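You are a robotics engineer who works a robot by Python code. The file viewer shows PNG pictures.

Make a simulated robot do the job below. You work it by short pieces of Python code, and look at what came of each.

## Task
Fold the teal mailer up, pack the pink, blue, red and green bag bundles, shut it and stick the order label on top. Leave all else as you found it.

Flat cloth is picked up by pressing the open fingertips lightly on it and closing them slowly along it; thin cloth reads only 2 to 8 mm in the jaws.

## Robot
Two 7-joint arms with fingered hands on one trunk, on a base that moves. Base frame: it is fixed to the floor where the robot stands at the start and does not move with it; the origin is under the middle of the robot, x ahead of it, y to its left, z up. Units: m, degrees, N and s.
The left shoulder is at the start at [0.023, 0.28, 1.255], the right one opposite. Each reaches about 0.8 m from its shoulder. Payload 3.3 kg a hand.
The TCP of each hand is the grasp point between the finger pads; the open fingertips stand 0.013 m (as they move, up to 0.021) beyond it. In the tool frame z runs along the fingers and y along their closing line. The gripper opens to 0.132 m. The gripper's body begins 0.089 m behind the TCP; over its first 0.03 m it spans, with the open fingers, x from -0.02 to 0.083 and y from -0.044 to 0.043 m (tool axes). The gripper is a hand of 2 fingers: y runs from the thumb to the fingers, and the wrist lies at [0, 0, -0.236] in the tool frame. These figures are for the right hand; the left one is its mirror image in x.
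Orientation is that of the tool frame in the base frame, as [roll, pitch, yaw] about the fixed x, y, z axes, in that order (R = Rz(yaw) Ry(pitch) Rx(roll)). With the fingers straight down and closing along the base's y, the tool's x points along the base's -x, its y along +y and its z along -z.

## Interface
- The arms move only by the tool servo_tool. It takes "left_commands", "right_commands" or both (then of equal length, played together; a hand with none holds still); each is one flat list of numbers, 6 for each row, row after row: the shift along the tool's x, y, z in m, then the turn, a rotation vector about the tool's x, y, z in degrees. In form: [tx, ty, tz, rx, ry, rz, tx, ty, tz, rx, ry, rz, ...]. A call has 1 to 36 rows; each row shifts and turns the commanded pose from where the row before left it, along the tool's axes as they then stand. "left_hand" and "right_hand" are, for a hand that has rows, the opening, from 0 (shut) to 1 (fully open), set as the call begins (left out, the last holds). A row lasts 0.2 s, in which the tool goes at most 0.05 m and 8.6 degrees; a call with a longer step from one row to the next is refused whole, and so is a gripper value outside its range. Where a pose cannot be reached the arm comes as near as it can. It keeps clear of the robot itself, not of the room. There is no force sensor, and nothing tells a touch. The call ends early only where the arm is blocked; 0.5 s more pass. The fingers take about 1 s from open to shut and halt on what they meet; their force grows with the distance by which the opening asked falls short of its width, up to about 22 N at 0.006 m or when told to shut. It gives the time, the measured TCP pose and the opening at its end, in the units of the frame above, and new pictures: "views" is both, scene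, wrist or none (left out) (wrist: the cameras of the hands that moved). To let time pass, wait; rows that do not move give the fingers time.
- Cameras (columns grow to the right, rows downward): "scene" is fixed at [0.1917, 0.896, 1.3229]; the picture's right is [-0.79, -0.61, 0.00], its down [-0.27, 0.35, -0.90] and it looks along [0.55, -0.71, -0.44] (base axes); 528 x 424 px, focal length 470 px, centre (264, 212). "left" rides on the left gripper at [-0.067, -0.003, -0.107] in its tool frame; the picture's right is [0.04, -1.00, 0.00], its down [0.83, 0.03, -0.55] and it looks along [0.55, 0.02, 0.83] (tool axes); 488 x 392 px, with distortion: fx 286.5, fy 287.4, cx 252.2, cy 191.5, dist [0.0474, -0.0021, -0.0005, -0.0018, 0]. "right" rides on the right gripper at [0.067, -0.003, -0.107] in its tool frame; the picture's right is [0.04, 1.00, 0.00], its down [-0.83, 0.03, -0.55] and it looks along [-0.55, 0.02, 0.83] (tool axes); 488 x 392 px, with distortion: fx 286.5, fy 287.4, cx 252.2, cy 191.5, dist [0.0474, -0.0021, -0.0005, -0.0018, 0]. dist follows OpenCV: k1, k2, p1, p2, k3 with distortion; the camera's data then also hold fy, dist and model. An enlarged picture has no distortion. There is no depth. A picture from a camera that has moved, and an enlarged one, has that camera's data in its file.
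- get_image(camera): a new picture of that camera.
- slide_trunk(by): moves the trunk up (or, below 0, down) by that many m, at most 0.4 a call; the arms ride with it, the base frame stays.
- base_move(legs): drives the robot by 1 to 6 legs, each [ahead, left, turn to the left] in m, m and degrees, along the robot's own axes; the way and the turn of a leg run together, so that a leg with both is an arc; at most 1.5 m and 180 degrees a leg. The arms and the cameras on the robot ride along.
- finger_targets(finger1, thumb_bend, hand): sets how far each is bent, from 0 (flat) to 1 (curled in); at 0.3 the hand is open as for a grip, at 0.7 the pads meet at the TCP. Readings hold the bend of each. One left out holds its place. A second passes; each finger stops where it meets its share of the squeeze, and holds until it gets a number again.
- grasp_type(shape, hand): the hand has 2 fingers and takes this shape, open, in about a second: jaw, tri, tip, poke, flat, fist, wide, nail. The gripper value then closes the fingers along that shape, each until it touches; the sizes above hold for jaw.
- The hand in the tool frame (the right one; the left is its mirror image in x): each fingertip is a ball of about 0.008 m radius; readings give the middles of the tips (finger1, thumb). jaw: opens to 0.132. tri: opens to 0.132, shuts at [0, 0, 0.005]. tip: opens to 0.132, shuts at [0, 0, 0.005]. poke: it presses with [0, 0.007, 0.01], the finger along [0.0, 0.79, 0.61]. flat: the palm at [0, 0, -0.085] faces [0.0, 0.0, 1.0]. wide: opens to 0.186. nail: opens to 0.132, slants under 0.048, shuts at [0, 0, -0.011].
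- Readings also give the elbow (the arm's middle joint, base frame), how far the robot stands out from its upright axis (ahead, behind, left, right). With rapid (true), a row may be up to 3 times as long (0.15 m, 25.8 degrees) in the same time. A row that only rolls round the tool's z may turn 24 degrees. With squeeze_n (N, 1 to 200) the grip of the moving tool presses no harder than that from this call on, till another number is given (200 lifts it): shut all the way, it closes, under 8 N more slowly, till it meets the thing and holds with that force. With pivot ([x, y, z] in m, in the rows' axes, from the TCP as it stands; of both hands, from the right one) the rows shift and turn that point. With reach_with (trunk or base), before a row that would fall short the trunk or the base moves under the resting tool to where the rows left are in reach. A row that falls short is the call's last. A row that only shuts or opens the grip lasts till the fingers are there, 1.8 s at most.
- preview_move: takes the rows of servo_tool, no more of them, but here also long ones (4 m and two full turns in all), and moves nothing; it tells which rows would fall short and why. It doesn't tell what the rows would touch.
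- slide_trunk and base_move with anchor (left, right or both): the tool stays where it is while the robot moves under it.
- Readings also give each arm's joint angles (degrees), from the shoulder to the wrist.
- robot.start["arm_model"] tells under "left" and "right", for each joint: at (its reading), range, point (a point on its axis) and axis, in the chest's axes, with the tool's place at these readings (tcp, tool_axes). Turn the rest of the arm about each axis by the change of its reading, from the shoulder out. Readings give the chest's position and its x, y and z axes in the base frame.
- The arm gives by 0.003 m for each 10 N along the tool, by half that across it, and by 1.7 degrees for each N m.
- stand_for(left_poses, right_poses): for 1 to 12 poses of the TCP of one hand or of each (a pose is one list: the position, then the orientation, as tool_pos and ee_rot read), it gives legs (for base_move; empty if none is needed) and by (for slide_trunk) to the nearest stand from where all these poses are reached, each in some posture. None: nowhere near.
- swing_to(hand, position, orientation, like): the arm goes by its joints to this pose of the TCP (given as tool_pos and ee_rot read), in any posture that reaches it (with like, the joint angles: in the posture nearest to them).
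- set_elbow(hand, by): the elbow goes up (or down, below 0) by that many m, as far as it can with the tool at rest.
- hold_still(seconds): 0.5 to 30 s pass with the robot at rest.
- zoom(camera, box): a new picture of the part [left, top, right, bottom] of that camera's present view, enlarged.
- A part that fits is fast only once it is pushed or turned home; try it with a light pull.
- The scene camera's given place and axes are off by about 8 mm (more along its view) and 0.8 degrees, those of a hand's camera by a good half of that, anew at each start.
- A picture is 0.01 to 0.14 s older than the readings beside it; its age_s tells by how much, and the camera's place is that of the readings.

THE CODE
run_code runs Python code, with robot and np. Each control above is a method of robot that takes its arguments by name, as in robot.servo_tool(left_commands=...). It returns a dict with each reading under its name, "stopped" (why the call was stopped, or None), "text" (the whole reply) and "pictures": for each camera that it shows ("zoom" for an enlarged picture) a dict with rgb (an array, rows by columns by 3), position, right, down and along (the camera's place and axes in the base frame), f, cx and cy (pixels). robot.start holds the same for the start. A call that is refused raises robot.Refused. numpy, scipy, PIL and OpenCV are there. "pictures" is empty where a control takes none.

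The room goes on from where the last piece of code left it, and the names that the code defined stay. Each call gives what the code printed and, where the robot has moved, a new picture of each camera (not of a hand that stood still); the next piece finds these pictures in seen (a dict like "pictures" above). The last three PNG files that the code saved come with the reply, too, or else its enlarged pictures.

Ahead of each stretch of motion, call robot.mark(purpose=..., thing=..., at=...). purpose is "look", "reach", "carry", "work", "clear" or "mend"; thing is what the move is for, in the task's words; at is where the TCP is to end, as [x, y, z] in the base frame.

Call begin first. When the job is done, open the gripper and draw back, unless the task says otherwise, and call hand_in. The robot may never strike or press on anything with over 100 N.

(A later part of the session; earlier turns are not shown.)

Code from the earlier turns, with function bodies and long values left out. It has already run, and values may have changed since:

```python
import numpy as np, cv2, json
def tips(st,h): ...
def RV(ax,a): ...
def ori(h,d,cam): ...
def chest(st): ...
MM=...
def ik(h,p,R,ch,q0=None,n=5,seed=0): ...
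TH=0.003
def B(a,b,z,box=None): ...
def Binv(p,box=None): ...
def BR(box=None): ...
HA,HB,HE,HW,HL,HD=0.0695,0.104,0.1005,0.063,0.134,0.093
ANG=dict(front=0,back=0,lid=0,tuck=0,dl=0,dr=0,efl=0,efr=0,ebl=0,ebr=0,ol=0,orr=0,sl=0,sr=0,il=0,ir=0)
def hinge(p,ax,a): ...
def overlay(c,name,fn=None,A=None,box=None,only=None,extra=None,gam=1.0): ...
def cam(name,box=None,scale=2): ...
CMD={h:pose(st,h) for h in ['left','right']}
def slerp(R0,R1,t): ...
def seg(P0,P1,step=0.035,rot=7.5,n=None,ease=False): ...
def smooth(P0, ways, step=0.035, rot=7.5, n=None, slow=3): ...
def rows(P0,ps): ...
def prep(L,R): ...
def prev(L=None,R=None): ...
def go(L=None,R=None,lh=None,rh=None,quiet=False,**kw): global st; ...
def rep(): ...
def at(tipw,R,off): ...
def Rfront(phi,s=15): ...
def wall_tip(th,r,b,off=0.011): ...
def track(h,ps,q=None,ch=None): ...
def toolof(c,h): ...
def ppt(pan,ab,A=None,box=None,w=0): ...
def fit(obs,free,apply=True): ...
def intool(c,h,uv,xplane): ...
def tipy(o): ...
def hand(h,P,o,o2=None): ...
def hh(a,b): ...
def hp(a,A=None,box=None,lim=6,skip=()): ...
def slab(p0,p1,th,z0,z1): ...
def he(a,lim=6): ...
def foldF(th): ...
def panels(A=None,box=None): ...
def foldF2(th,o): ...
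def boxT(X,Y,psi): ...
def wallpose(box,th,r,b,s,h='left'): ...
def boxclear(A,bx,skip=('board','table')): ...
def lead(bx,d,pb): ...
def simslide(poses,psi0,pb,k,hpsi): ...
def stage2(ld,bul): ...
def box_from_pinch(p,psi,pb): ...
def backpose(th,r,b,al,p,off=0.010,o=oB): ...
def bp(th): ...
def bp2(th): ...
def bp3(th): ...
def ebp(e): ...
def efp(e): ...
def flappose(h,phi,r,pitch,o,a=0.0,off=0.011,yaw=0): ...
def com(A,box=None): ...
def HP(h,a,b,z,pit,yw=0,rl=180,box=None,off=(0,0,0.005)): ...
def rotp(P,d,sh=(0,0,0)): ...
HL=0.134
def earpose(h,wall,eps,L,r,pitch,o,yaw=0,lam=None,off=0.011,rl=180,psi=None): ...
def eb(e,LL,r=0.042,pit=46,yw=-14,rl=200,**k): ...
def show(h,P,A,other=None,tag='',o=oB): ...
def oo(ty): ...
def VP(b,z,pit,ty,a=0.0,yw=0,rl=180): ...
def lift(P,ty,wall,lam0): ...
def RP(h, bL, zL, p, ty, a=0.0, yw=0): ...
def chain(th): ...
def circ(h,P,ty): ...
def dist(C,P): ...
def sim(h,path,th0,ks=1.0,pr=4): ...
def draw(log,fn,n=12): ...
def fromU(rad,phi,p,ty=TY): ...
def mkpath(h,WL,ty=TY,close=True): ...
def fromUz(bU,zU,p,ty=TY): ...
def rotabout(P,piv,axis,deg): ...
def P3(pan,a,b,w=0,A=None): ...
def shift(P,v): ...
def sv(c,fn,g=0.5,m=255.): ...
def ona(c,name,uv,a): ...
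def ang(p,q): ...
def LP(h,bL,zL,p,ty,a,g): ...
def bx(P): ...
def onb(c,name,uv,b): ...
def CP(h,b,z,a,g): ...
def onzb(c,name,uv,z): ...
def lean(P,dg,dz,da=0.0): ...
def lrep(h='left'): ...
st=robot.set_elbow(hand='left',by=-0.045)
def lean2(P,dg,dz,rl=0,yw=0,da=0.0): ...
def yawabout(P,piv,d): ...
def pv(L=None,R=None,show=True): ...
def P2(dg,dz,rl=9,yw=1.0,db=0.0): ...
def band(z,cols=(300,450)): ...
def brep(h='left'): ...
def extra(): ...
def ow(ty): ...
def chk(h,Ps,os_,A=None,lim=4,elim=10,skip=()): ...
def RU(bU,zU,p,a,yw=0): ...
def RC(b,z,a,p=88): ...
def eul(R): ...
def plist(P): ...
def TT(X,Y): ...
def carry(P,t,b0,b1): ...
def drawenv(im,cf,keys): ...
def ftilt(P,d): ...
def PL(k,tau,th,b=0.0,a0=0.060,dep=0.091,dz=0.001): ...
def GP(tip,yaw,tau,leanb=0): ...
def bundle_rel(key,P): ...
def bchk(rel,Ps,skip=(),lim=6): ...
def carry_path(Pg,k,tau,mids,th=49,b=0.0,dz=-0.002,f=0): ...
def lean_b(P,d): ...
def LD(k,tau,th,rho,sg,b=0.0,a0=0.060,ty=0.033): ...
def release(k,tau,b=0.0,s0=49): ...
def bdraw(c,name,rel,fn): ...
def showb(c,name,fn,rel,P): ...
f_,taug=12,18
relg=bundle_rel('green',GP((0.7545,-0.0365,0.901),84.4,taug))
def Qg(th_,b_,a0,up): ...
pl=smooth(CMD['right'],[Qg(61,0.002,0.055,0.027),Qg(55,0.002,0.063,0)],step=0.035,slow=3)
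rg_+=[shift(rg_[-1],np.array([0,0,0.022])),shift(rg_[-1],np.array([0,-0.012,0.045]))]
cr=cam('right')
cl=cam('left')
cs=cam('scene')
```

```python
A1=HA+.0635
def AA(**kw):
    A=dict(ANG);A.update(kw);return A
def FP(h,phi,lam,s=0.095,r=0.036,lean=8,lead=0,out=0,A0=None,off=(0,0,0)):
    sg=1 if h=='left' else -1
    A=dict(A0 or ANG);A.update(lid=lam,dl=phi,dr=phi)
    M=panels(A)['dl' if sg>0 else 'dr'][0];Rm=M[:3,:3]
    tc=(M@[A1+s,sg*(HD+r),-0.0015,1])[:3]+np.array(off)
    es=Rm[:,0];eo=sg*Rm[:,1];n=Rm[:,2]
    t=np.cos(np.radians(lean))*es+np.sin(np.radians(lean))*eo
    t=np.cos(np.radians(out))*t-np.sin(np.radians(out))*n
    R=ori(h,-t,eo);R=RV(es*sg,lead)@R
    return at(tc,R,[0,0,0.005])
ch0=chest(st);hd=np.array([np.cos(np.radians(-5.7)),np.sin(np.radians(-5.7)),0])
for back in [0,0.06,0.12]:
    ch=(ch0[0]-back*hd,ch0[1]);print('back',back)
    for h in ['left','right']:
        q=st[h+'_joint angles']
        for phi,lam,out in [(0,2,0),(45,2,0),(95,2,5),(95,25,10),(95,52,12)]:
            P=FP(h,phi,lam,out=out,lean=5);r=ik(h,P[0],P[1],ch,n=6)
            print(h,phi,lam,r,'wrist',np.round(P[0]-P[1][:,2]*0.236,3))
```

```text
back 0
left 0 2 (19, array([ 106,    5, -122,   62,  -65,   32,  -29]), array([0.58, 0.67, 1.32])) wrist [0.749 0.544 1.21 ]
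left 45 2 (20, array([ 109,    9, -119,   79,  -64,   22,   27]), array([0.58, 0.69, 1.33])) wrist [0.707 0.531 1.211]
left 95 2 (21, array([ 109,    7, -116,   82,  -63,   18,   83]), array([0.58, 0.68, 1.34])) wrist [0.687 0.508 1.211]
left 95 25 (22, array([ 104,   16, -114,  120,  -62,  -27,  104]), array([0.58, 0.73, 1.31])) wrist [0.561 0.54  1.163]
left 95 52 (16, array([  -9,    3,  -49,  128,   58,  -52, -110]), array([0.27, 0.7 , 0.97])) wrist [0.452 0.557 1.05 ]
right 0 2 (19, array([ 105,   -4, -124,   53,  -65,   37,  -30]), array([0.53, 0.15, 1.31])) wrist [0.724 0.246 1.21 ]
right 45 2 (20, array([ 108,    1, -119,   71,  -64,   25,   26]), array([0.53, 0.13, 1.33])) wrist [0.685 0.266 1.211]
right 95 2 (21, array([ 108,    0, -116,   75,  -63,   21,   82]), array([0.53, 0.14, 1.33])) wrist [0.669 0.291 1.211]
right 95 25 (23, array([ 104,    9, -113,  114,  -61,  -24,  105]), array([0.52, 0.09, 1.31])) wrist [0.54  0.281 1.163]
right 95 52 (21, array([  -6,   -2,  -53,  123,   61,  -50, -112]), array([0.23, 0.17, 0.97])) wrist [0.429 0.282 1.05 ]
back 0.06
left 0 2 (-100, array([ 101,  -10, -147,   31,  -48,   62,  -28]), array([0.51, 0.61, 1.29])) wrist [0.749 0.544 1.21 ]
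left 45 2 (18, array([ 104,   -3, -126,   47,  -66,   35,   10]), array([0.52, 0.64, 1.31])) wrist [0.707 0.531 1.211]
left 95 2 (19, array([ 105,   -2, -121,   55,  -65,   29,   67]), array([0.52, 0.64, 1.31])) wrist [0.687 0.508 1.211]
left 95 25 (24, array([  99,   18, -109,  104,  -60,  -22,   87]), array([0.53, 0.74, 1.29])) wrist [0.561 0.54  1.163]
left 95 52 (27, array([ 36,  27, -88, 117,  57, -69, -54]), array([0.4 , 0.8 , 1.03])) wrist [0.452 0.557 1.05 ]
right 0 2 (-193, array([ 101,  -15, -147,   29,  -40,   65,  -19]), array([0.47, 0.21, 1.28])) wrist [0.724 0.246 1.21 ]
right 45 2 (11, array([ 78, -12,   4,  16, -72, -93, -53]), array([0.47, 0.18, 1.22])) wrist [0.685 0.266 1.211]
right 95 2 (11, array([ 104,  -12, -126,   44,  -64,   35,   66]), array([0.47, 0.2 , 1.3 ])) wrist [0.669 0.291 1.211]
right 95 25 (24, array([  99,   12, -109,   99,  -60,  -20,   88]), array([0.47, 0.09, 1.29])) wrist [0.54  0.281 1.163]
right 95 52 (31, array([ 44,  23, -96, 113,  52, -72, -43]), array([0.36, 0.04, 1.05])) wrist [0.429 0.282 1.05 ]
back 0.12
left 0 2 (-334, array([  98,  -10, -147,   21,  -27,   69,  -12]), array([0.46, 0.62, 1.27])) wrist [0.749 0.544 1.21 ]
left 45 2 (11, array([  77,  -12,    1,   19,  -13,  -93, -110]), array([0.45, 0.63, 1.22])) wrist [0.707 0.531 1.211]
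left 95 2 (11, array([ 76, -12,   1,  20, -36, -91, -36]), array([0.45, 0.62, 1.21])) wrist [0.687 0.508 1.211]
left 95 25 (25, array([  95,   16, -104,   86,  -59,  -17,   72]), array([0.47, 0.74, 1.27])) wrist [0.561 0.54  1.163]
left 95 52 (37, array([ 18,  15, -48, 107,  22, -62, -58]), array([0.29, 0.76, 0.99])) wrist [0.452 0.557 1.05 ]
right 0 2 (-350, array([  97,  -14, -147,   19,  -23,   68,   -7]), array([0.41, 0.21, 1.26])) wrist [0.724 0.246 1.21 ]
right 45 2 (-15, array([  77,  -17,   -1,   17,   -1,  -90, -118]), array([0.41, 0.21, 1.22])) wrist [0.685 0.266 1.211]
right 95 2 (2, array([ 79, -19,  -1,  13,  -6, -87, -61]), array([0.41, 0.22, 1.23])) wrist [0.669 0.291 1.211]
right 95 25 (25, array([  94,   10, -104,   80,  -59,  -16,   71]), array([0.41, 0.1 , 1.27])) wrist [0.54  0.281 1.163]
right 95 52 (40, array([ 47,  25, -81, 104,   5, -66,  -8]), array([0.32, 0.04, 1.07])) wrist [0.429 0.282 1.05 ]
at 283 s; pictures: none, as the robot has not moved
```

```python
def FP(h,phi,lam,fl,ol,s=0.095,r=0.036,lead=0,A0=None,off=(0,0,0)):
    sg=1 if h=='left' else -1
    A=dict(A0 or ANG);A.update(lid=lam,dl=phi,dr=phi)
    M=panels(A)['dl' if sg>0 else 'dr'][0];Rm=M[:3,:3]
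    tc=(M@[A1+s,sg*(HD+r),-0.0015,1])[:3]+BR()@np.array(off)
    es=Rm[:,0];n=RV(es*sg,lead)@Rm[:,2]
    f_,o_=np.radians(fl),np.radians(ol)
    t=BR()@np.array([-np.sin(f_)*np.cos(o_),sg*np.sin(o_),np.cos(f_)*np.cos(o_)])
    cam_=np.cross(t,n)*(-sg)
    R=ori(h,-t,cam_)
    return at(tc,R,[0,0,0.005])
def plan_flaps(h):
    P0=FP(h,0,0.5,8,18);pre=shift(P0,-P0[1][:,2]*0.045)
    fold=[FP(h,p,0.5+2*p/97,8+4*p/97,18+2*p/97,lead=12*np.sin(np.radians(min(p*2,180)))) for p in [4,10,17,25,33,41,49,57,65,73,81,88,94,97]]
    low=[FP(h,97,l,12+(l-2.5)*0.5,20+2*l/54) for l in [6,12,18,24,30,36,42,47,51,54]]
    return pre,P0,fold,low
PLN={h:plan_flaps(h) for h in ['left','right']}
for h in PLN:
    pre,P0,fold,low=PLN[h]
    print(h,'cam dir',np.round(BR().T@P0[1][:,0]*(1 if h=='right' else -1),2),np.round(BR().T@fold[-1][1][:,0]*(1 if h=='right' else -1),2))
    for P,p in zip(fold,[4,10,17,25,33,41,49,57,65,73,81,88,94,97]):
        r=hp(hand(h,P,0.025),AA(lid=0.5+2*p/97,dl=p,dr=p),lim=10,skip=('dl','dr'))
        if r: print(' fold',p,r)
    for P,l in zip(low,[6,12,18,24,30,36,42,47,51,54]):
        r=hp(hand(h,P,0.025),AA(lid=l,dl=97,dr=97),lim=12,skip=('dl','dr'))
        if r: print(' low',l,r)
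    print('wrist end',np.round(low[-1][0]-low[-1][1][:,2]*0.236,3))
print([hh(hand('left',a,0.03),hand('right',b,0.03))[0] for a,b in zip(PLN['left'][2]+PLN['left'][3],PLN['right'][2]+PLN['right'][3])])
La=smooth(CMD['left'],[at(B(0.025,0.16,0.195),PLN['left'][0][1],[0,0,0.005]),PLN['left'][0]],n=7,slow=2)
Ra=smooth(CMD['right'],[at(B(0.015,-0.115,0.195),PLN['right'][0][1],[0,0,0.005]),PLN['right'][0]],n=7,slow=2)
chk('left',La,0.25,lim=12);chk('right',Ra,0.3,lim=12)
print(pv(La+[PLN['left'][1]]+PLN['left'][2]+PLN['left'][3],Ra+[PLN['right'][1]]+PLN['right'][2]+PLN['right'][3]))
```

```text
left cam dir [-0.02  0.95 -0.31] [-0.98 -0.12 -0.16]
 low 42 [('tuck', 'f1 l0', 9)]
 low 47 [('tuck', 'f1 l0', 5)]
 low 51 [('lid', 'f1 l1', 11), ('tuck', 'f1 l0', 2)]
 low 54 [('lid', 'f1 l1', 10), ('tuck', 'f1 l0', 0)]
wrist end [0.509 0.594 1.085]
right cam dir [-0.02 -0.95 -0.31] [-0.98  0.12 -0.16]
 low 42 [('tuck', 'f1 l0', 9)]
 low 47 [('tuck', 'f1 l0', 5)]
 low 51 [('lid', 'f1 l1', 11), ('tuck', 'f1 l0', 2)]
 low 54 [('lid', 'f1 l1', 10), ('tuck', 'f1 l0', 0)]
wrist end [0.479 0.237 1.085]
[239, 235, 229, 215, 201, 188, 176, 164, 153, 143, 132, 123, 116, 113, 114, 114, 115, 115, 116, 116, 116, 117, 117, 117]
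32 rows | ['every row is in reach']
True
at 283 s; pictures: scene
```

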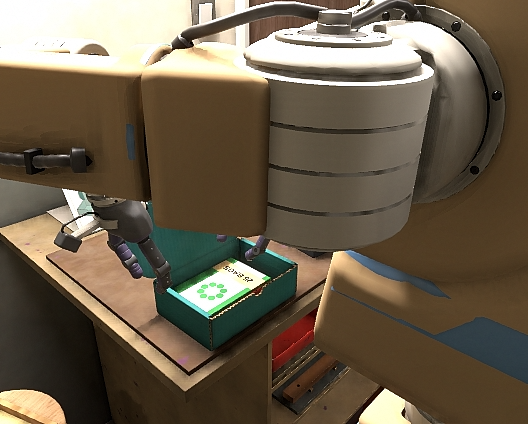

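```python
PH=[4,10,17,25,33,41,49,57,65,73,81,88,94,97];LM=[6,12,18,24,30,36,42,47,50,52]
def plan_flaps(h,k=0.62,r=0.037,A0=None):
    P0=FP(h,0,0.5,8,18,r=r,A0=A0);pre=shift(P0,-P0[1][:,2]*0.045)
    fold=[FP(h,p,0.5+2*p/97,8+4*p/97,18+2*p/97,r=r,lead=12*np.sin(np.radians(min(p*2,180))),A0=A0) for p in PH]
    low=[FP(h,97,l,12+(l-2.5)*k,20+3*l/54,r=r,A0=A0) for l in LM]
    return pre,P0,fold,low
for k in [0.6,0.66]:
    PLN={h:plan_flaps(h,k) for h in ['left','right']}
    for h in PLN:
        pre,P0,fold,low=PLN[h]
        for P,l in zip(low,LM):
            r=hp(hand(h,P,0.025),AA(lid=l,dl=97,dr=97),lim=12,skip=('dl','dr'))
            if r: print(' low',l,r)
        print('wrist end',np.round(low[-1][0]-low[-1][1][:,2]*0.236,3))
        q=st[h+'_joint angles']
        for i,P in enumerate([P0]+fold+low):
            r=ik(h,P[0],P[1],ch0,q0=q,n=1);q=r[1]
            if i in (0,7,14,18,21,24): print('   ',i,r)
    print(pv(La+[PLN['left'][1]]+PLN['left'][2]+PLN['left'][3],Ra+[PLN['right'][1]]+PLN['right'][2]+PLN['right'][3]))
```

```text
low 50 [('tuck', 'f1 l0', 11)]
 low 52 [('tuck', 'f1 l0', 10)]
wrist end [0.499 0.598 1.077]
    0 (25, array([ 101,   26, -106,   84,  -59,   12,  -25]), array([0.58, 0.78, 1.3 ]))
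    7 (26, array([ 100,   30, -104,   97,  -58,    5,   39]), array([0.57, 0.79, 1.29]))
    14 (27, array([  99,   28, -103,  101,  -57,    0,   80]), array([0.58, 0.78, 1.29]))
    18 (23, array([  91,   34, -100,  121,  -56,  -27,   83]), array([0.57, 0.81, 1.25]))
    21 (15, array([ 73,  38, -93, 129, -53, -51,  71]), array([0.55, 0.83, 1.18]))
    24 (14, array([ 39,  41, -66, 130, -39, -62,  32]), array([0.47, 0.85, 1.08]))
 low 50 [('tuck', 'f1 l0', 11)]
 low 52 [('tuck', 'f1 l0', 10)]
wrist end [0.468 0.235 1.077]
    0 (26, array([ 100,   19, -107,   79,  -58,   13,  -24]), array([0.52, 0.05, 1.3 ]))
    7 (26, array([ 100,   23, -104,   92,  -58,    6,   40]), array([0.51, 0.03, 1.29]))
    14 (27, array([  99,   20, -103,   96,  -57,    1,   81]), array([0.51, 0.04, 1.29]))
    18 (28, array([  92,   26, -101,  116,  -56,  -26,   85]), array([0.5 , 0.01, 1.26]))
    21 (19, array([ 76,  29, -96, 125, -54, -50,  76]), array([ 0.49, -0.  ,  1.19]))
    24 (18, array([ 48,  34, -76, 126, -42, -64,  40]), array([ 0.42, -0.02,  1.09]))
32 rows | ['every row is in reach']
True
wrist end [0.49  0.598 1.069]
    0 (25, array([ 101,   26, -106,   84,  -59,   12,  -25]), array([0.58, 0.78, 1.3 ]))
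    7 (26, array([ 100,   30, -104,   97,  -58,    5,   39]), array([0.57, 0.79, 1.29]))
    14 (27, array([  99,   28, -103,  101,  -57,    0,   80]), array([0.58, 0.78, 1.29]))
    18 (22, array([  90,   34, -100,  122,  -56,  -29,   83]), array([0.57, 0.81, 1.25]))
    21 (14, array([ 68,  38, -90, 130, -52, -55,  66]), array([0.54, 0.84, 1.16]))
    24 (14, array([ 33,  42, -69, 130, -17, -64,  10]), array([0.45, 0.86, 1.07]))
wrist end [0.46  0.235 1.069]
    0 (26, array([ 100,   19, -107,   79,  -58,   13,  -24]), array([0.52, 0.05, 1.3 ]))
    7 (26, array([ 100,   23, -104,   92,  -58,    6,   40]), array([0.51, 0.03, 1.29]))
    14 (27, array([  99,   20, -103,   96,  -57,    1,   81]), array([0.51, 0.04, 1.29]))
    18 (27, array([  91,   26, -101,  117,  -56,  -28,   85]), array([0.5 , 0.01, 1.25]))
    21 (19, array([ 73,  30, -94, 125, -54, -55,  72]), array([ 0.48, -0.  ,  1.17]))
    24 (17, array([ 42,  36, -77, 127, -20, -66,  17]), array([ 0.4 , -0.02,  1.07]))
32 rows | ['every row is in reach']
True
at 283 s; pictures: scene
```

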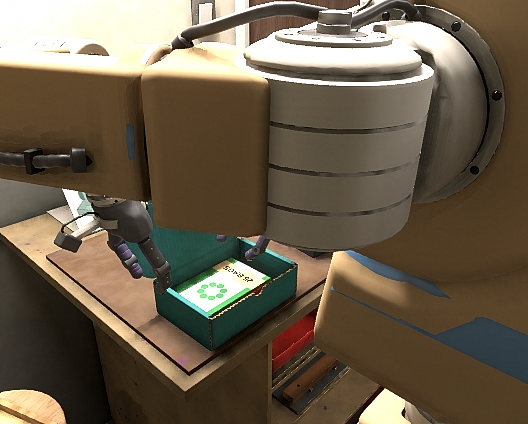

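```python
PLN={h:plan_flaps(h,0.61) for h in ['left','right']}
La=smooth(CMD['left'],[at(B(0.025,0.16,0.195),PLN['left'][0][1],[0,0,0.005]),PLN['left'][0]],n=7,slow=2)
Ra=smooth(CMD['right'],[at(B(0.015,-0.115,0.197),PLN['right'][0][1],[0,0,0.005]),PLN['right'][0]],n=7,slow=2)
chk('left',La,0.24,lim=12);chk('right',Ra,0.24,lim=12)
robot.mark(purpose='reach',thing='dust flaps of the mailer lid',at=[float(x) for x in PLN['right'][1][0]])
if pv(La,Ra,show=False): go(La,Ra,lh=0.24,rh=0.17)
cr=cam('right');cl=cam('left');cs=cam('scene')
overlay(cr,'right','a.png',gam=0.6,only=['lid','dl','dr','tuck','back']);overlay(cl,'left','b.png',gam=0.6,only=['lid','dl','dr','tuck','back'])
```

```text
t 285.4 chest [0.2552, 0.4224, 1.2536] stopped None
  left [0.7351 0.5372 1.0188] err mm [-1.5 -3.8  1.8] deg [ 0.1 -0.3  0.1] gap 0.03 q [102.6, 30.2, -97.3, 88.8, -68.9, 11.8, -25.0] el [0.5669, 0.7935, 1.3078]
  right [0.7132 0.2512 1.0179] err mm [0.9 0.1 0.9] deg [ 0.2 -0.1  0.3] gap 0.0312 q [107.3, 22.7, -106.3, 85.2, -60.8, 17.2, -21.5] el [0.5011, 0.0278, 1.3276]
at 285 s; pictures: scene, right, left, a.png, b.png
```

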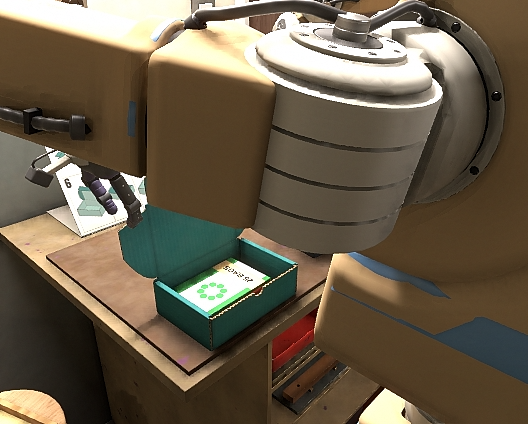

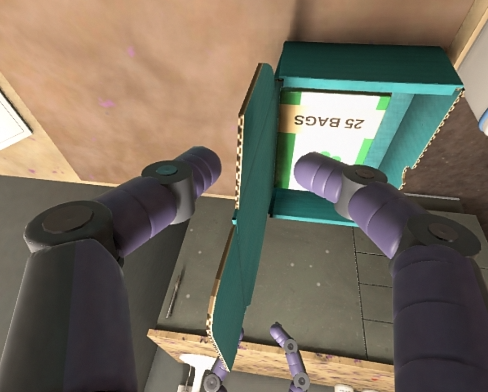

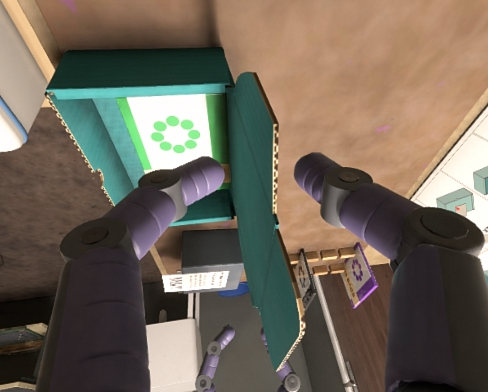

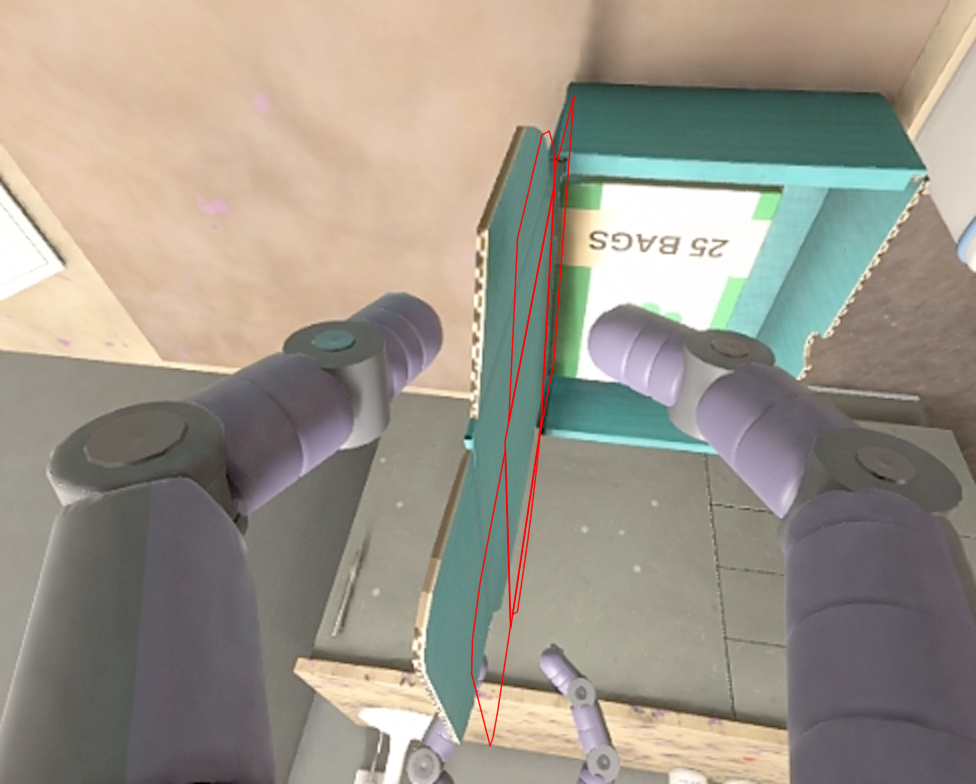

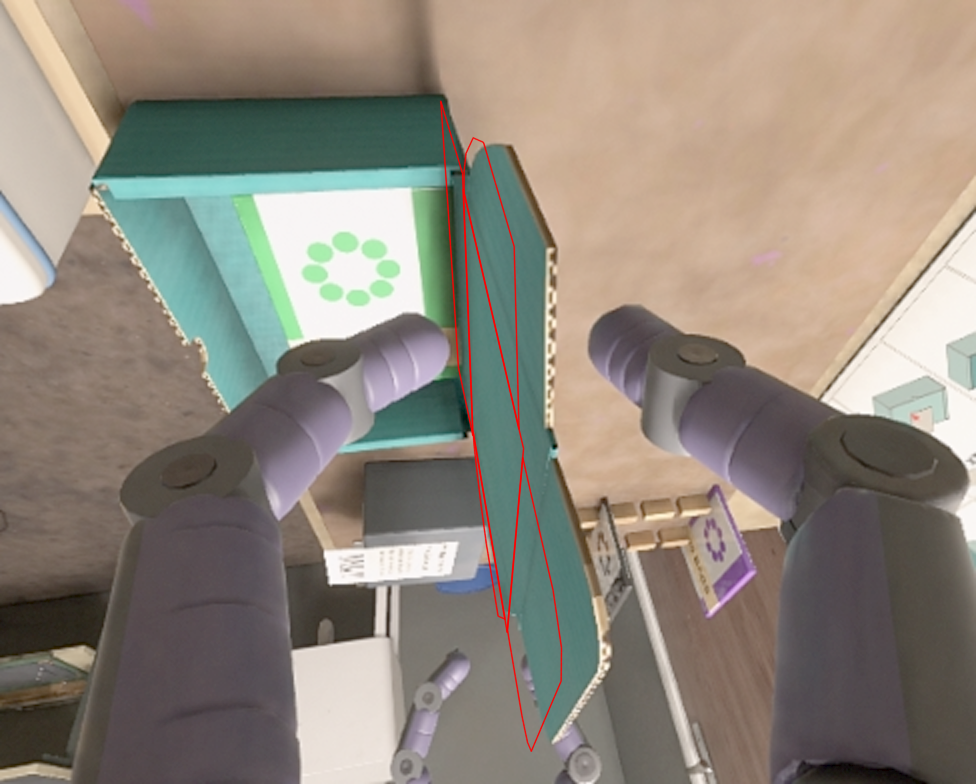

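```python
zr=cam('right',[200,10,480,240],2);zl=cam('left',[30,20,310,250],2)
sv(zr,'a.png',0.6);sv(zl,'b.png',0.6);print(zr['rgb'].shape,zl['rgb'].shape)
```

```text
(784, 976, 3) (784, 976, 3)
at 285 s; pictures: a.png, b.png
```

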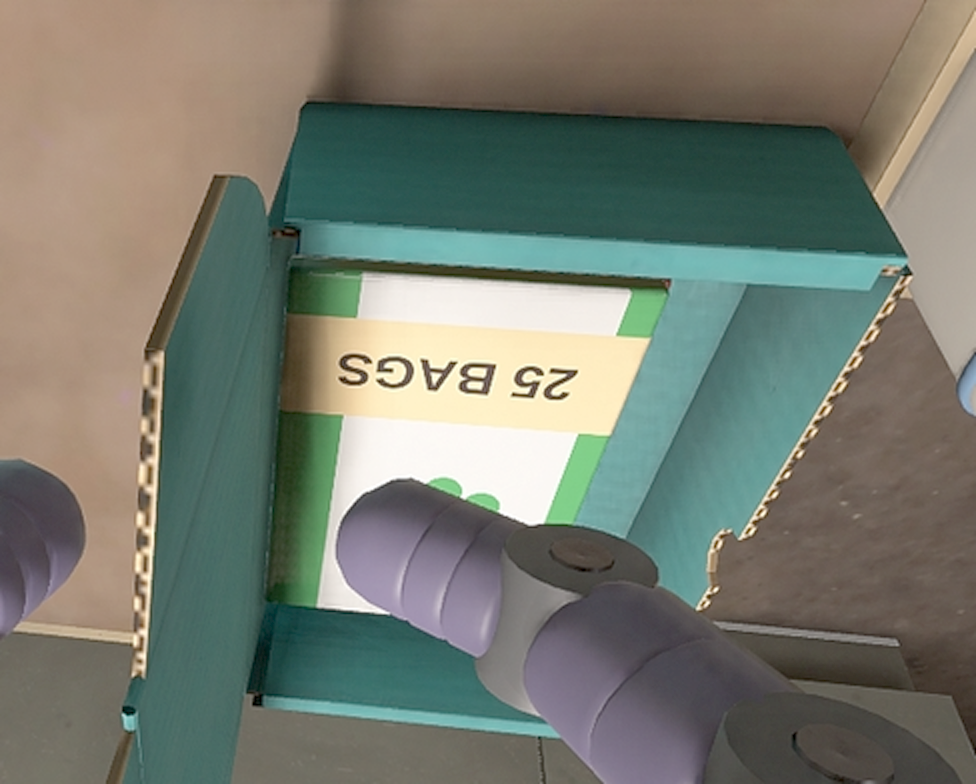

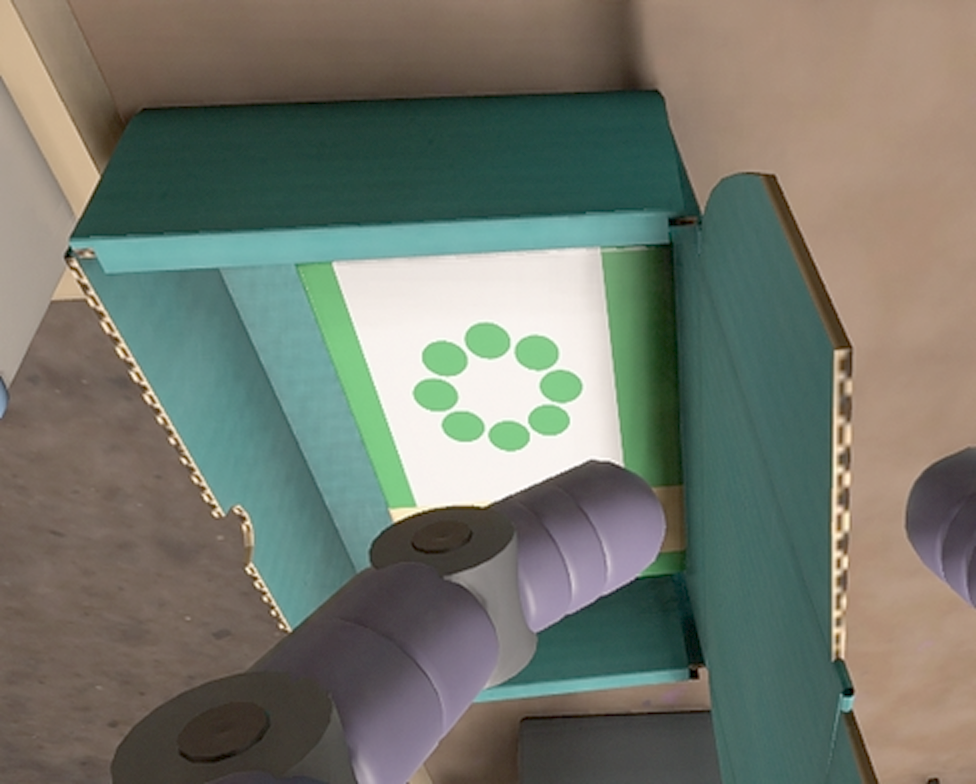

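```python
obs=[('right',zr,(303,102),'or',(0.0705,-HB,-0.003)),('right',zr,(828,127),'or',(-0.0705,-HB,-0.003)),('right',zr,(905,258),'or',(-0.0705,-0.1675,-0.003)),('right',zr,(283,221),'or',(0.0705,-0.1675,-0.003)),
('right',zr,(908,274),'front',(-HA-HW,-HE,-0.0015)),('right',zr,(154,350),'dr',(0.242,-0.147,-0.0015)),('right',zr,(224,177),'dr',(0.193,-0.147,-0.0015)),
('left',zl,(143,108),'ol',(-0.0705,HB,-0.003)),('left',zl,(660,90),'ol',(0.0705,HB,-0.003)),('left',zl,(70,237),'ol',(-0.0705,0.1675,-0.003)),('left',zl,(683,209),'ol',(0.0705,0.1675,-0.003)),
('left',zl,(70,257),'front',(-HA-HW,HE,-0.0015)),('left',zl,(842,348),'dl',(0.242,0.147,-0.0015)),('left',zl,(768,175),'dl',(0.193,0.147,-0.0015)),
('right',zr,(130,711),'lid',(A1+HL,-HD,-0.0015)),('left',zl,(848,693),'lid',(A1+HL,HD,-0.0015)),('right',zr,(273,233),'back',(A1,-HE,-0.0015)),('left',zl,(700,220),'back',(A1,HE,-0.0015))]
fit(obs,['x','y','psi','front','back','lid'])
overlay(zr,'right','a.png',gam=0.6,only=['lid','dl','dr','tuck','back','or','front']);overlay(zl,'left','b.png',gam=0.6,only=['lid','dl','dr','tuck','back','ol','front'])
```

```text
delta {'x': np.float64(0.8), 'y': np.float64(-1.1), 'psi': np.float64(-0.2), 'front': np.float64(-0.8), 'back': np.float64(-0.2), 'lid': np.float64(-3.3)} res mm [-0.  -0.2  0.9 -0.6 -0.3  0.1  1.   0.7 -0.4  0.6  0.3  0.3  0.1  0.6 -1.3  0.3  1.7 -0.9  0.6  1.9  1.   0.2 -0.4  1.3  0.1 -0.1 -0.9 -0.2  0.6
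 -1.2  1.4 -0.6 -0.4  1.9  0.4  1.7]
{'c': array([0.6528, 0.401 ]), 'psi': np.float64(-5.001254408714135)} [ 0.0767 -0.153   0.    ] {'front': 86.2, 'back': 86.0, 'lid': -1.3, 'efl': 90.0, 'efr': 90.0, 'ebl': 90.0, 'ebr': 90.0, 'ol': 90.1, 'orr': 90.3, 'sl': 90.0, 'sr': 90.0, 'il': 90.0, 'ir': 90.0, 'dz': 0.0}
at 285 s; pictures: a.png, b.png
```

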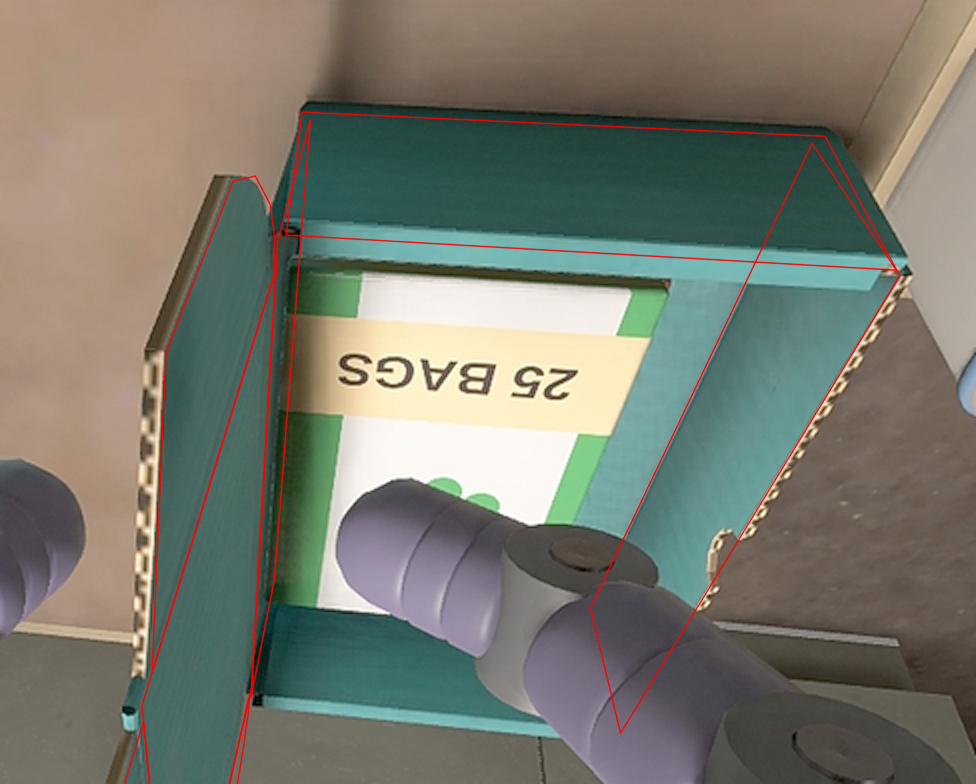

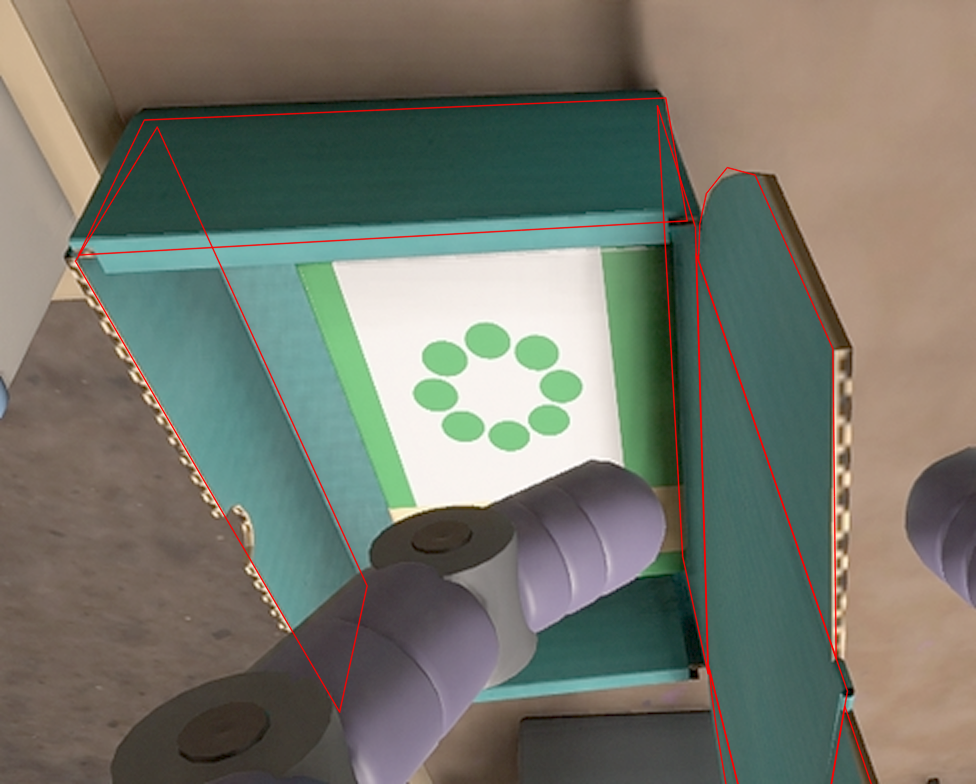

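```python
l0=ANG['lid']
PG={h:FP(h,0,l0,8,18,r=0.037,off=(0.001,0.002,-0.001) if h=='left' else (0,0,0)) for h in ['left','right']}
D={h:smooth(CMD[h],[shift(PG[h],-PG[h][1][:,2]*0.028),PG[h]],n=4,slow=2) for h in PG}
for h in PG: chk(h,D[h],0.235,lim=7)
if pv(D['left'],D['right'],show=False):
    if go(D['left'],D['right'],quiet=True):
        go([PG['left']],[PG['right']],lh=0.0,rh=0.0,squeeze_n=16)
def onflap(h,A=None):
    M=panels(A)['dl' if h=='left' else 'dr'][0];T_=tips(st,h);L=(T_-M[:3,3])@M[:3,:3]
    return np.round(np.c_[L[:,0]-A1,np.abs(L[:,1])-HD,L[:,2]+0.0015]*1000,1)
for h in PG: print(h,onflap(h),st[h+'_fingertips'])
cr=cam('right');cl=cam('left')
overlay(cr,'right','a.png',gam=0.6,only=['lid','dl','dr','tuck','back']);overlay(cl,'left','b.png',gam=0.6,only=['lid','dl','dr','tuck','back'])
```

```text
t 289.3 chest [0.2554, 0.4225, 1.2536] stopped None
  left [0.7476 0.5231 0.9743] err mm [ 0.3 -3.7  0.9] deg [ 0.2 -0.5 -0.3] gap 0.0001 q [97.3, 26.5, -99.3, 83.0, -64.6, 8.9, -27.8] el [0.5785, 0.7741, 1.2808]
  right [0.7229 0.2635 0.9743] err mm [-0.3  0.7 -0.1] deg [0.1 0.2 0.2] gap 0.0013 q [101.7, 19.2, -107.9, 80.2, -57.4, 14.1, -22.5] el [0.5137, 0.0436, 1.302]
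left [[94.  34.6  4.4]
 [97.9 35.7 -9.4]] [[0.0005, 0.0062, 0.0049], [0.0005, -0.0082, 0.0041]]
right [[95.2 36.2  7.2]
 [97.  36.8 -7.2]] [[-0.0002, 0.0066, 0.0033], [-0.0002, -0.0079, 0.0045]]
at 289 s; pictures: scene, right, left, a.png, b.png
```

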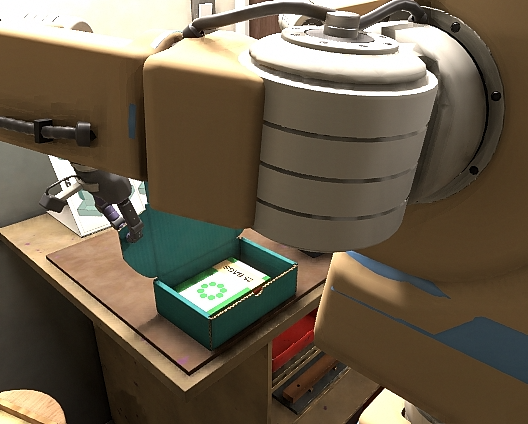

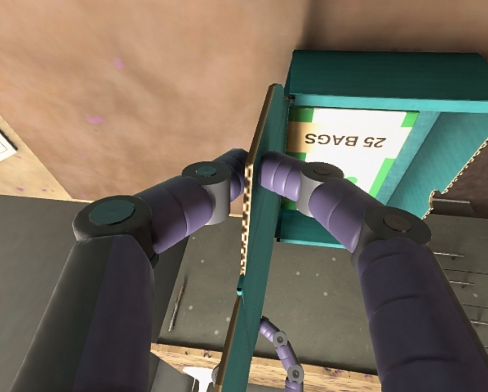

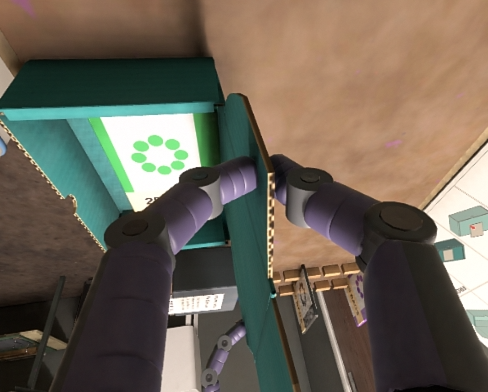

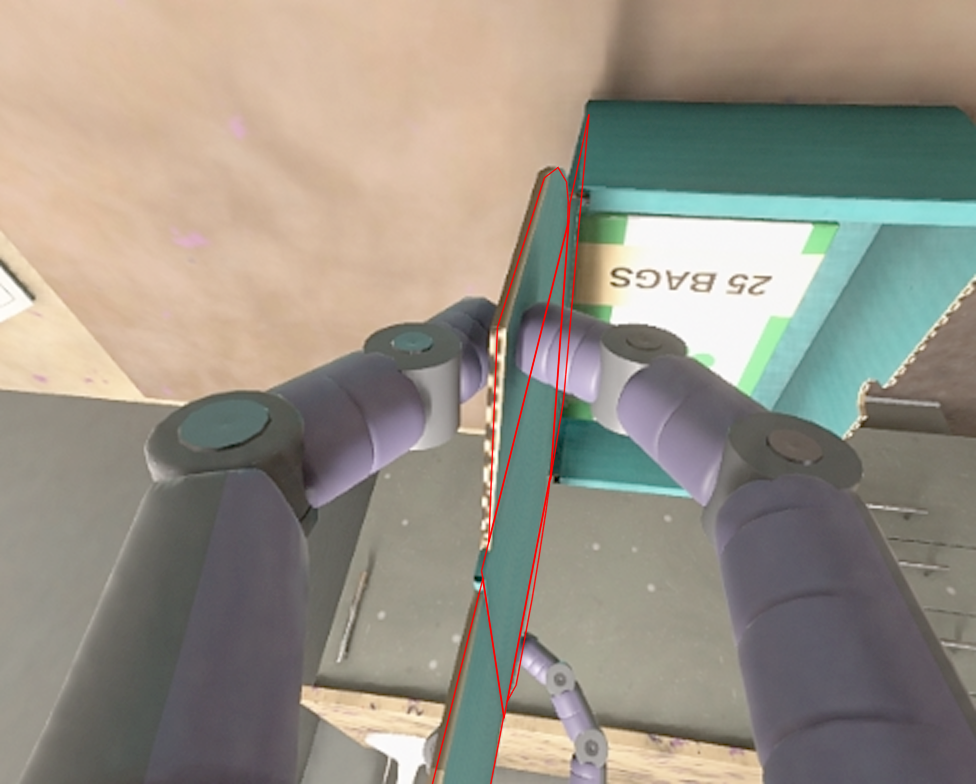

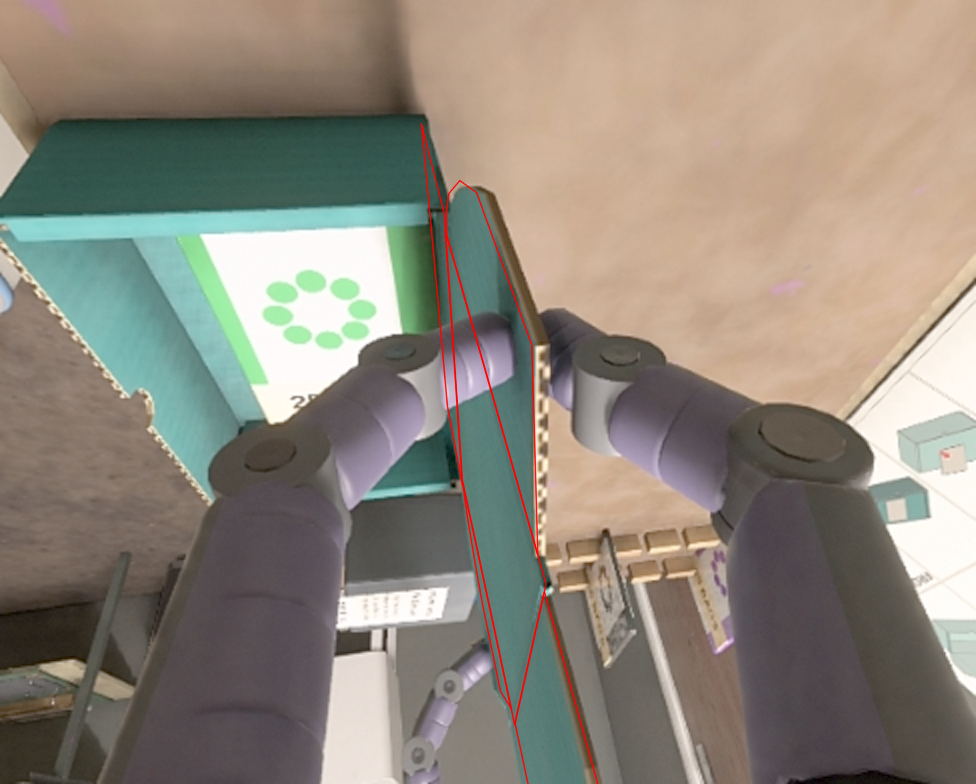

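```python
RR={'left':0.0355,'right':0.0365};OFF={'left':(0,0.003,-0.001),'right':(0,-0.0005,0)}
def foldP(h,p): return FP(h,p,l0+2*p/97,8+4*p/97,18+2*p/97,s=0.096,r=RR[h],lead=14*np.sin(np.radians(min(p*2,180))),off=OFF[h])
PH=[4,9,14.5,20.5,27,34,41.5,49.5,58,67,76,84,91,95,97]
FD={h:[foldP(h,p) for p in PH] for h in PG}
for h in PG:
    rr=np.array(rows(CMD[h],FD[h])).reshape(-1,6);print(np.round(np.linalg.norm(rr[:,3:],axis=1),1))
robot.mark(purpose='work',thing='dust flaps of the mailer lid',at=[float(x) for x in FD['right'][-1][0]])
if pv(FD['left'],FD['right'],show=False): go(FD['left'][:8],FD['right'][:8])
Am=AA(lid=l0+1,dl=49.5,dr=49.5)
for h in PG: print(h,onflap(h,Am),st[h+'_fingertips'])
cr=cam('right');cl=cam('left')
overlay(cr,'right','a.png',A=Am,gam=0.6,only=['lid','dl','dr','tuck','back','or']);overlay(cl,'left','b.png',A=Am,gam=0.6,only=['lid','dl','dr','tuck','back','ol'])
```

```text
[5.7 7.  7.4 7.8 7.9 7.9 7.8 7.4 6.8 6.2 5.4 4.3 4.1 4.1 2.1]
[5.7 7.  7.4 7.8 7.9 7.9 7.8 7.4 6.8 6.2 5.4 4.3 4.1 4.1 2.1]
t 291.6 chest [0.2556, 0.422, 1.2573] stopped None
  left [0.7159 0.515  0.9767] err mm [-0.7 -1.5  0.2] deg [ 0.3 -0.5 -0.3] gap 0.0001 q [89.7, 30.3, -86.5, 94.2, -71.6, -1.6, 35.7] el [0.5737, 0.7944, 1.254]
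  right [0.6946 0.277  0.9781] err mm [-0.4 -1.   0.5] deg [-0.1 -0.2 -0. ] gap 0.0009 q [95.0, 23.9, -94.8, 91.8, -65.3, 1.8, 40.2] el [0.5083, 0.0215, 1.2771]
left [[96.4 35.4  5.2]
 [94.8 38.1 -8.9]] [[0.0005, 0.0062, 0.0049], [0.0005, -0.0082, 0.0041]]
right [[98.2 37.   4.9]
 [95.7 39.1 -8.7]] [[0.0, 0.0061, 0.0043], [-0.0002, -0.0079, 0.0045]]
at 292 s; pictures: scene, right, left, a.png, b.png
```

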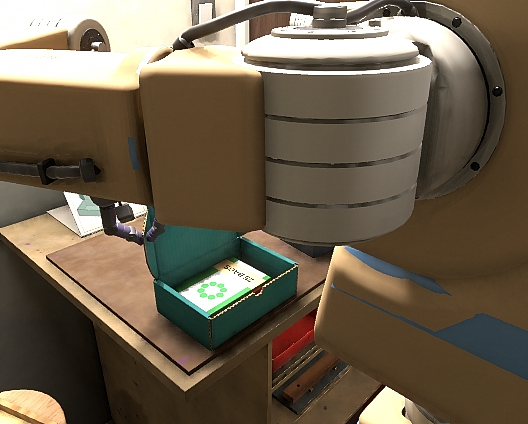

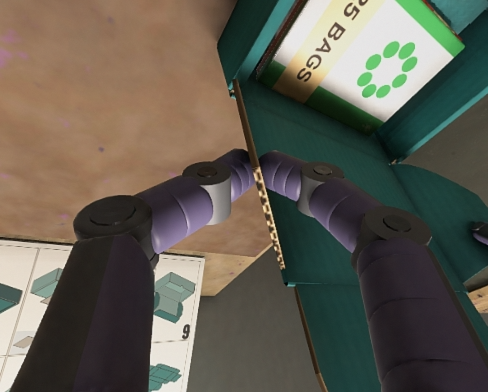

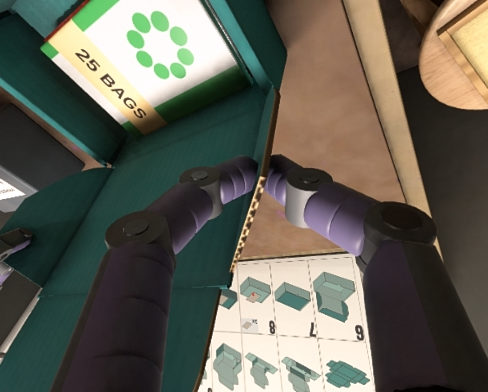

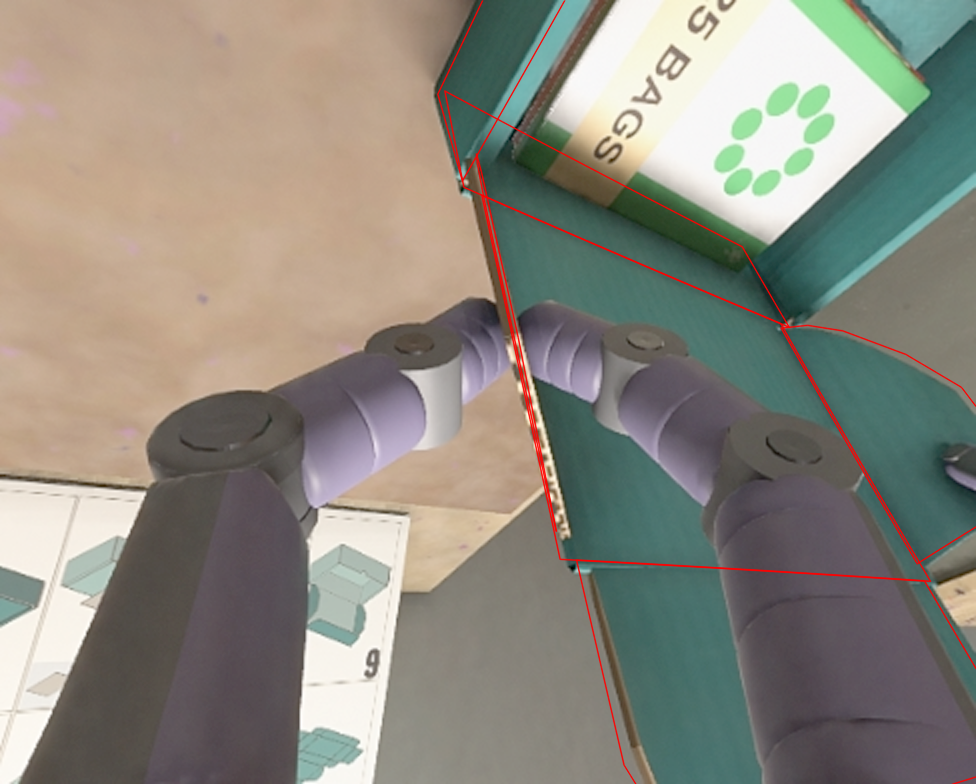

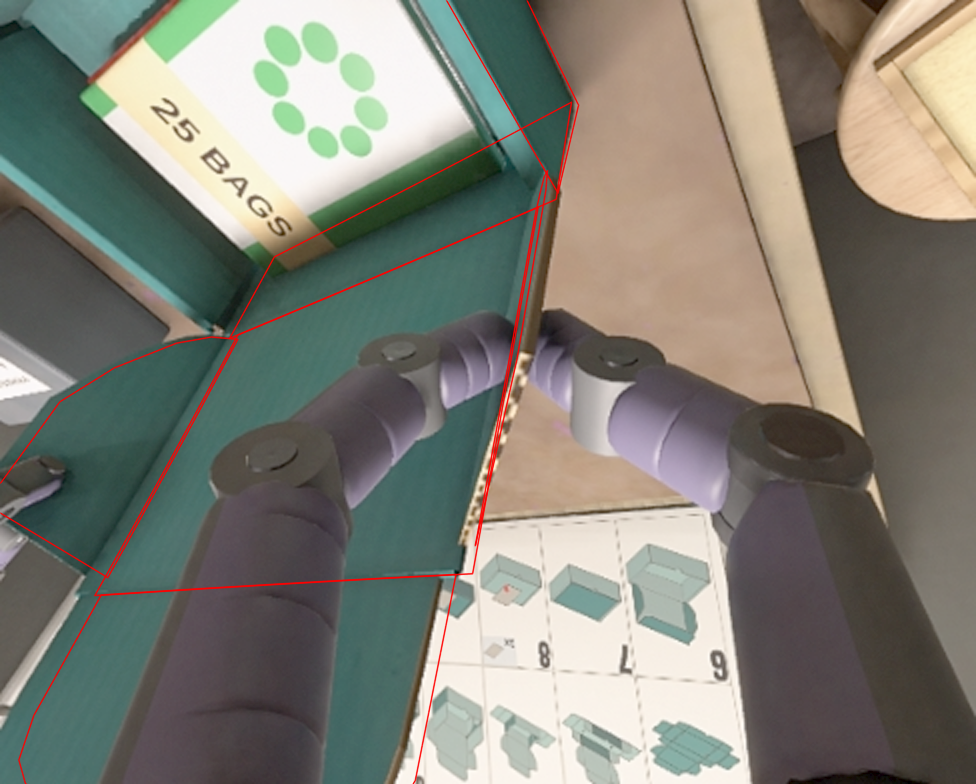

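```python
OFF={'left':(0,0.001,-0.001),'right':(0,0,0)}
FD={h:[foldP(h,p) for p in [58,67,76,84,91,96,99.5,101]] for h in PG}
if pv(FD['left'],FD['right'],show=False): go(FD['left'],FD['right'])
Am=AA(lid=l0+2,dl=101,dr=101)
for h in PG: print(h,onflap(h,Am),st[h+'_fingertips'])
cr=cam('right');cl=cam('left')
overlay(cr,'right','a.png',A=Am,gam=0.6,only=['lid','dl','dr','tuck','back','or','ir']);overlay(cl,'left','b.png',A=Am,gam=0.6,only=['lid','dl','dr','tuck','back','ol','il'])
```

```text
t 293.6 chest [0.2551, 0.4216, 1.2608] stopped None
  left [0.703  0.4822 0.9772] err mm [-1.1 -3.6  0.7] deg [ 0.3 -0.2 -0.3] gap 0.0001 q [88.5, 27.1, -86.2, 97.7, -70.2, -6.3, 78.5] el [0.5793, 0.7764, 1.2499]
  right [0.6876 0.3109 0.9797] err mm [-0.1  1.1  2.1] deg [-0.  -0.1  0.1] gap 0.0008 q [89.8, 21.0, -87.8, 93.8, -68.8, -5.6, 80.0] el [0.5119, 0.0354, 1.2586]
left [[97.6 37.7  8.3]
 [94.8 37.1 -5.2]] [[-0.0004, 0.0063, 0.0053], [-0.0005, -0.0073, 0.0028]]
right [[100.6  37.2   7.5]
 [ 96.5  36.5  -5.7]] [[-0.0004, 0.007, 0.0052], [-0.0003, -0.0068, 0.004]]
at 294 s; pictures: scene, right, left, a.png, b.png
```

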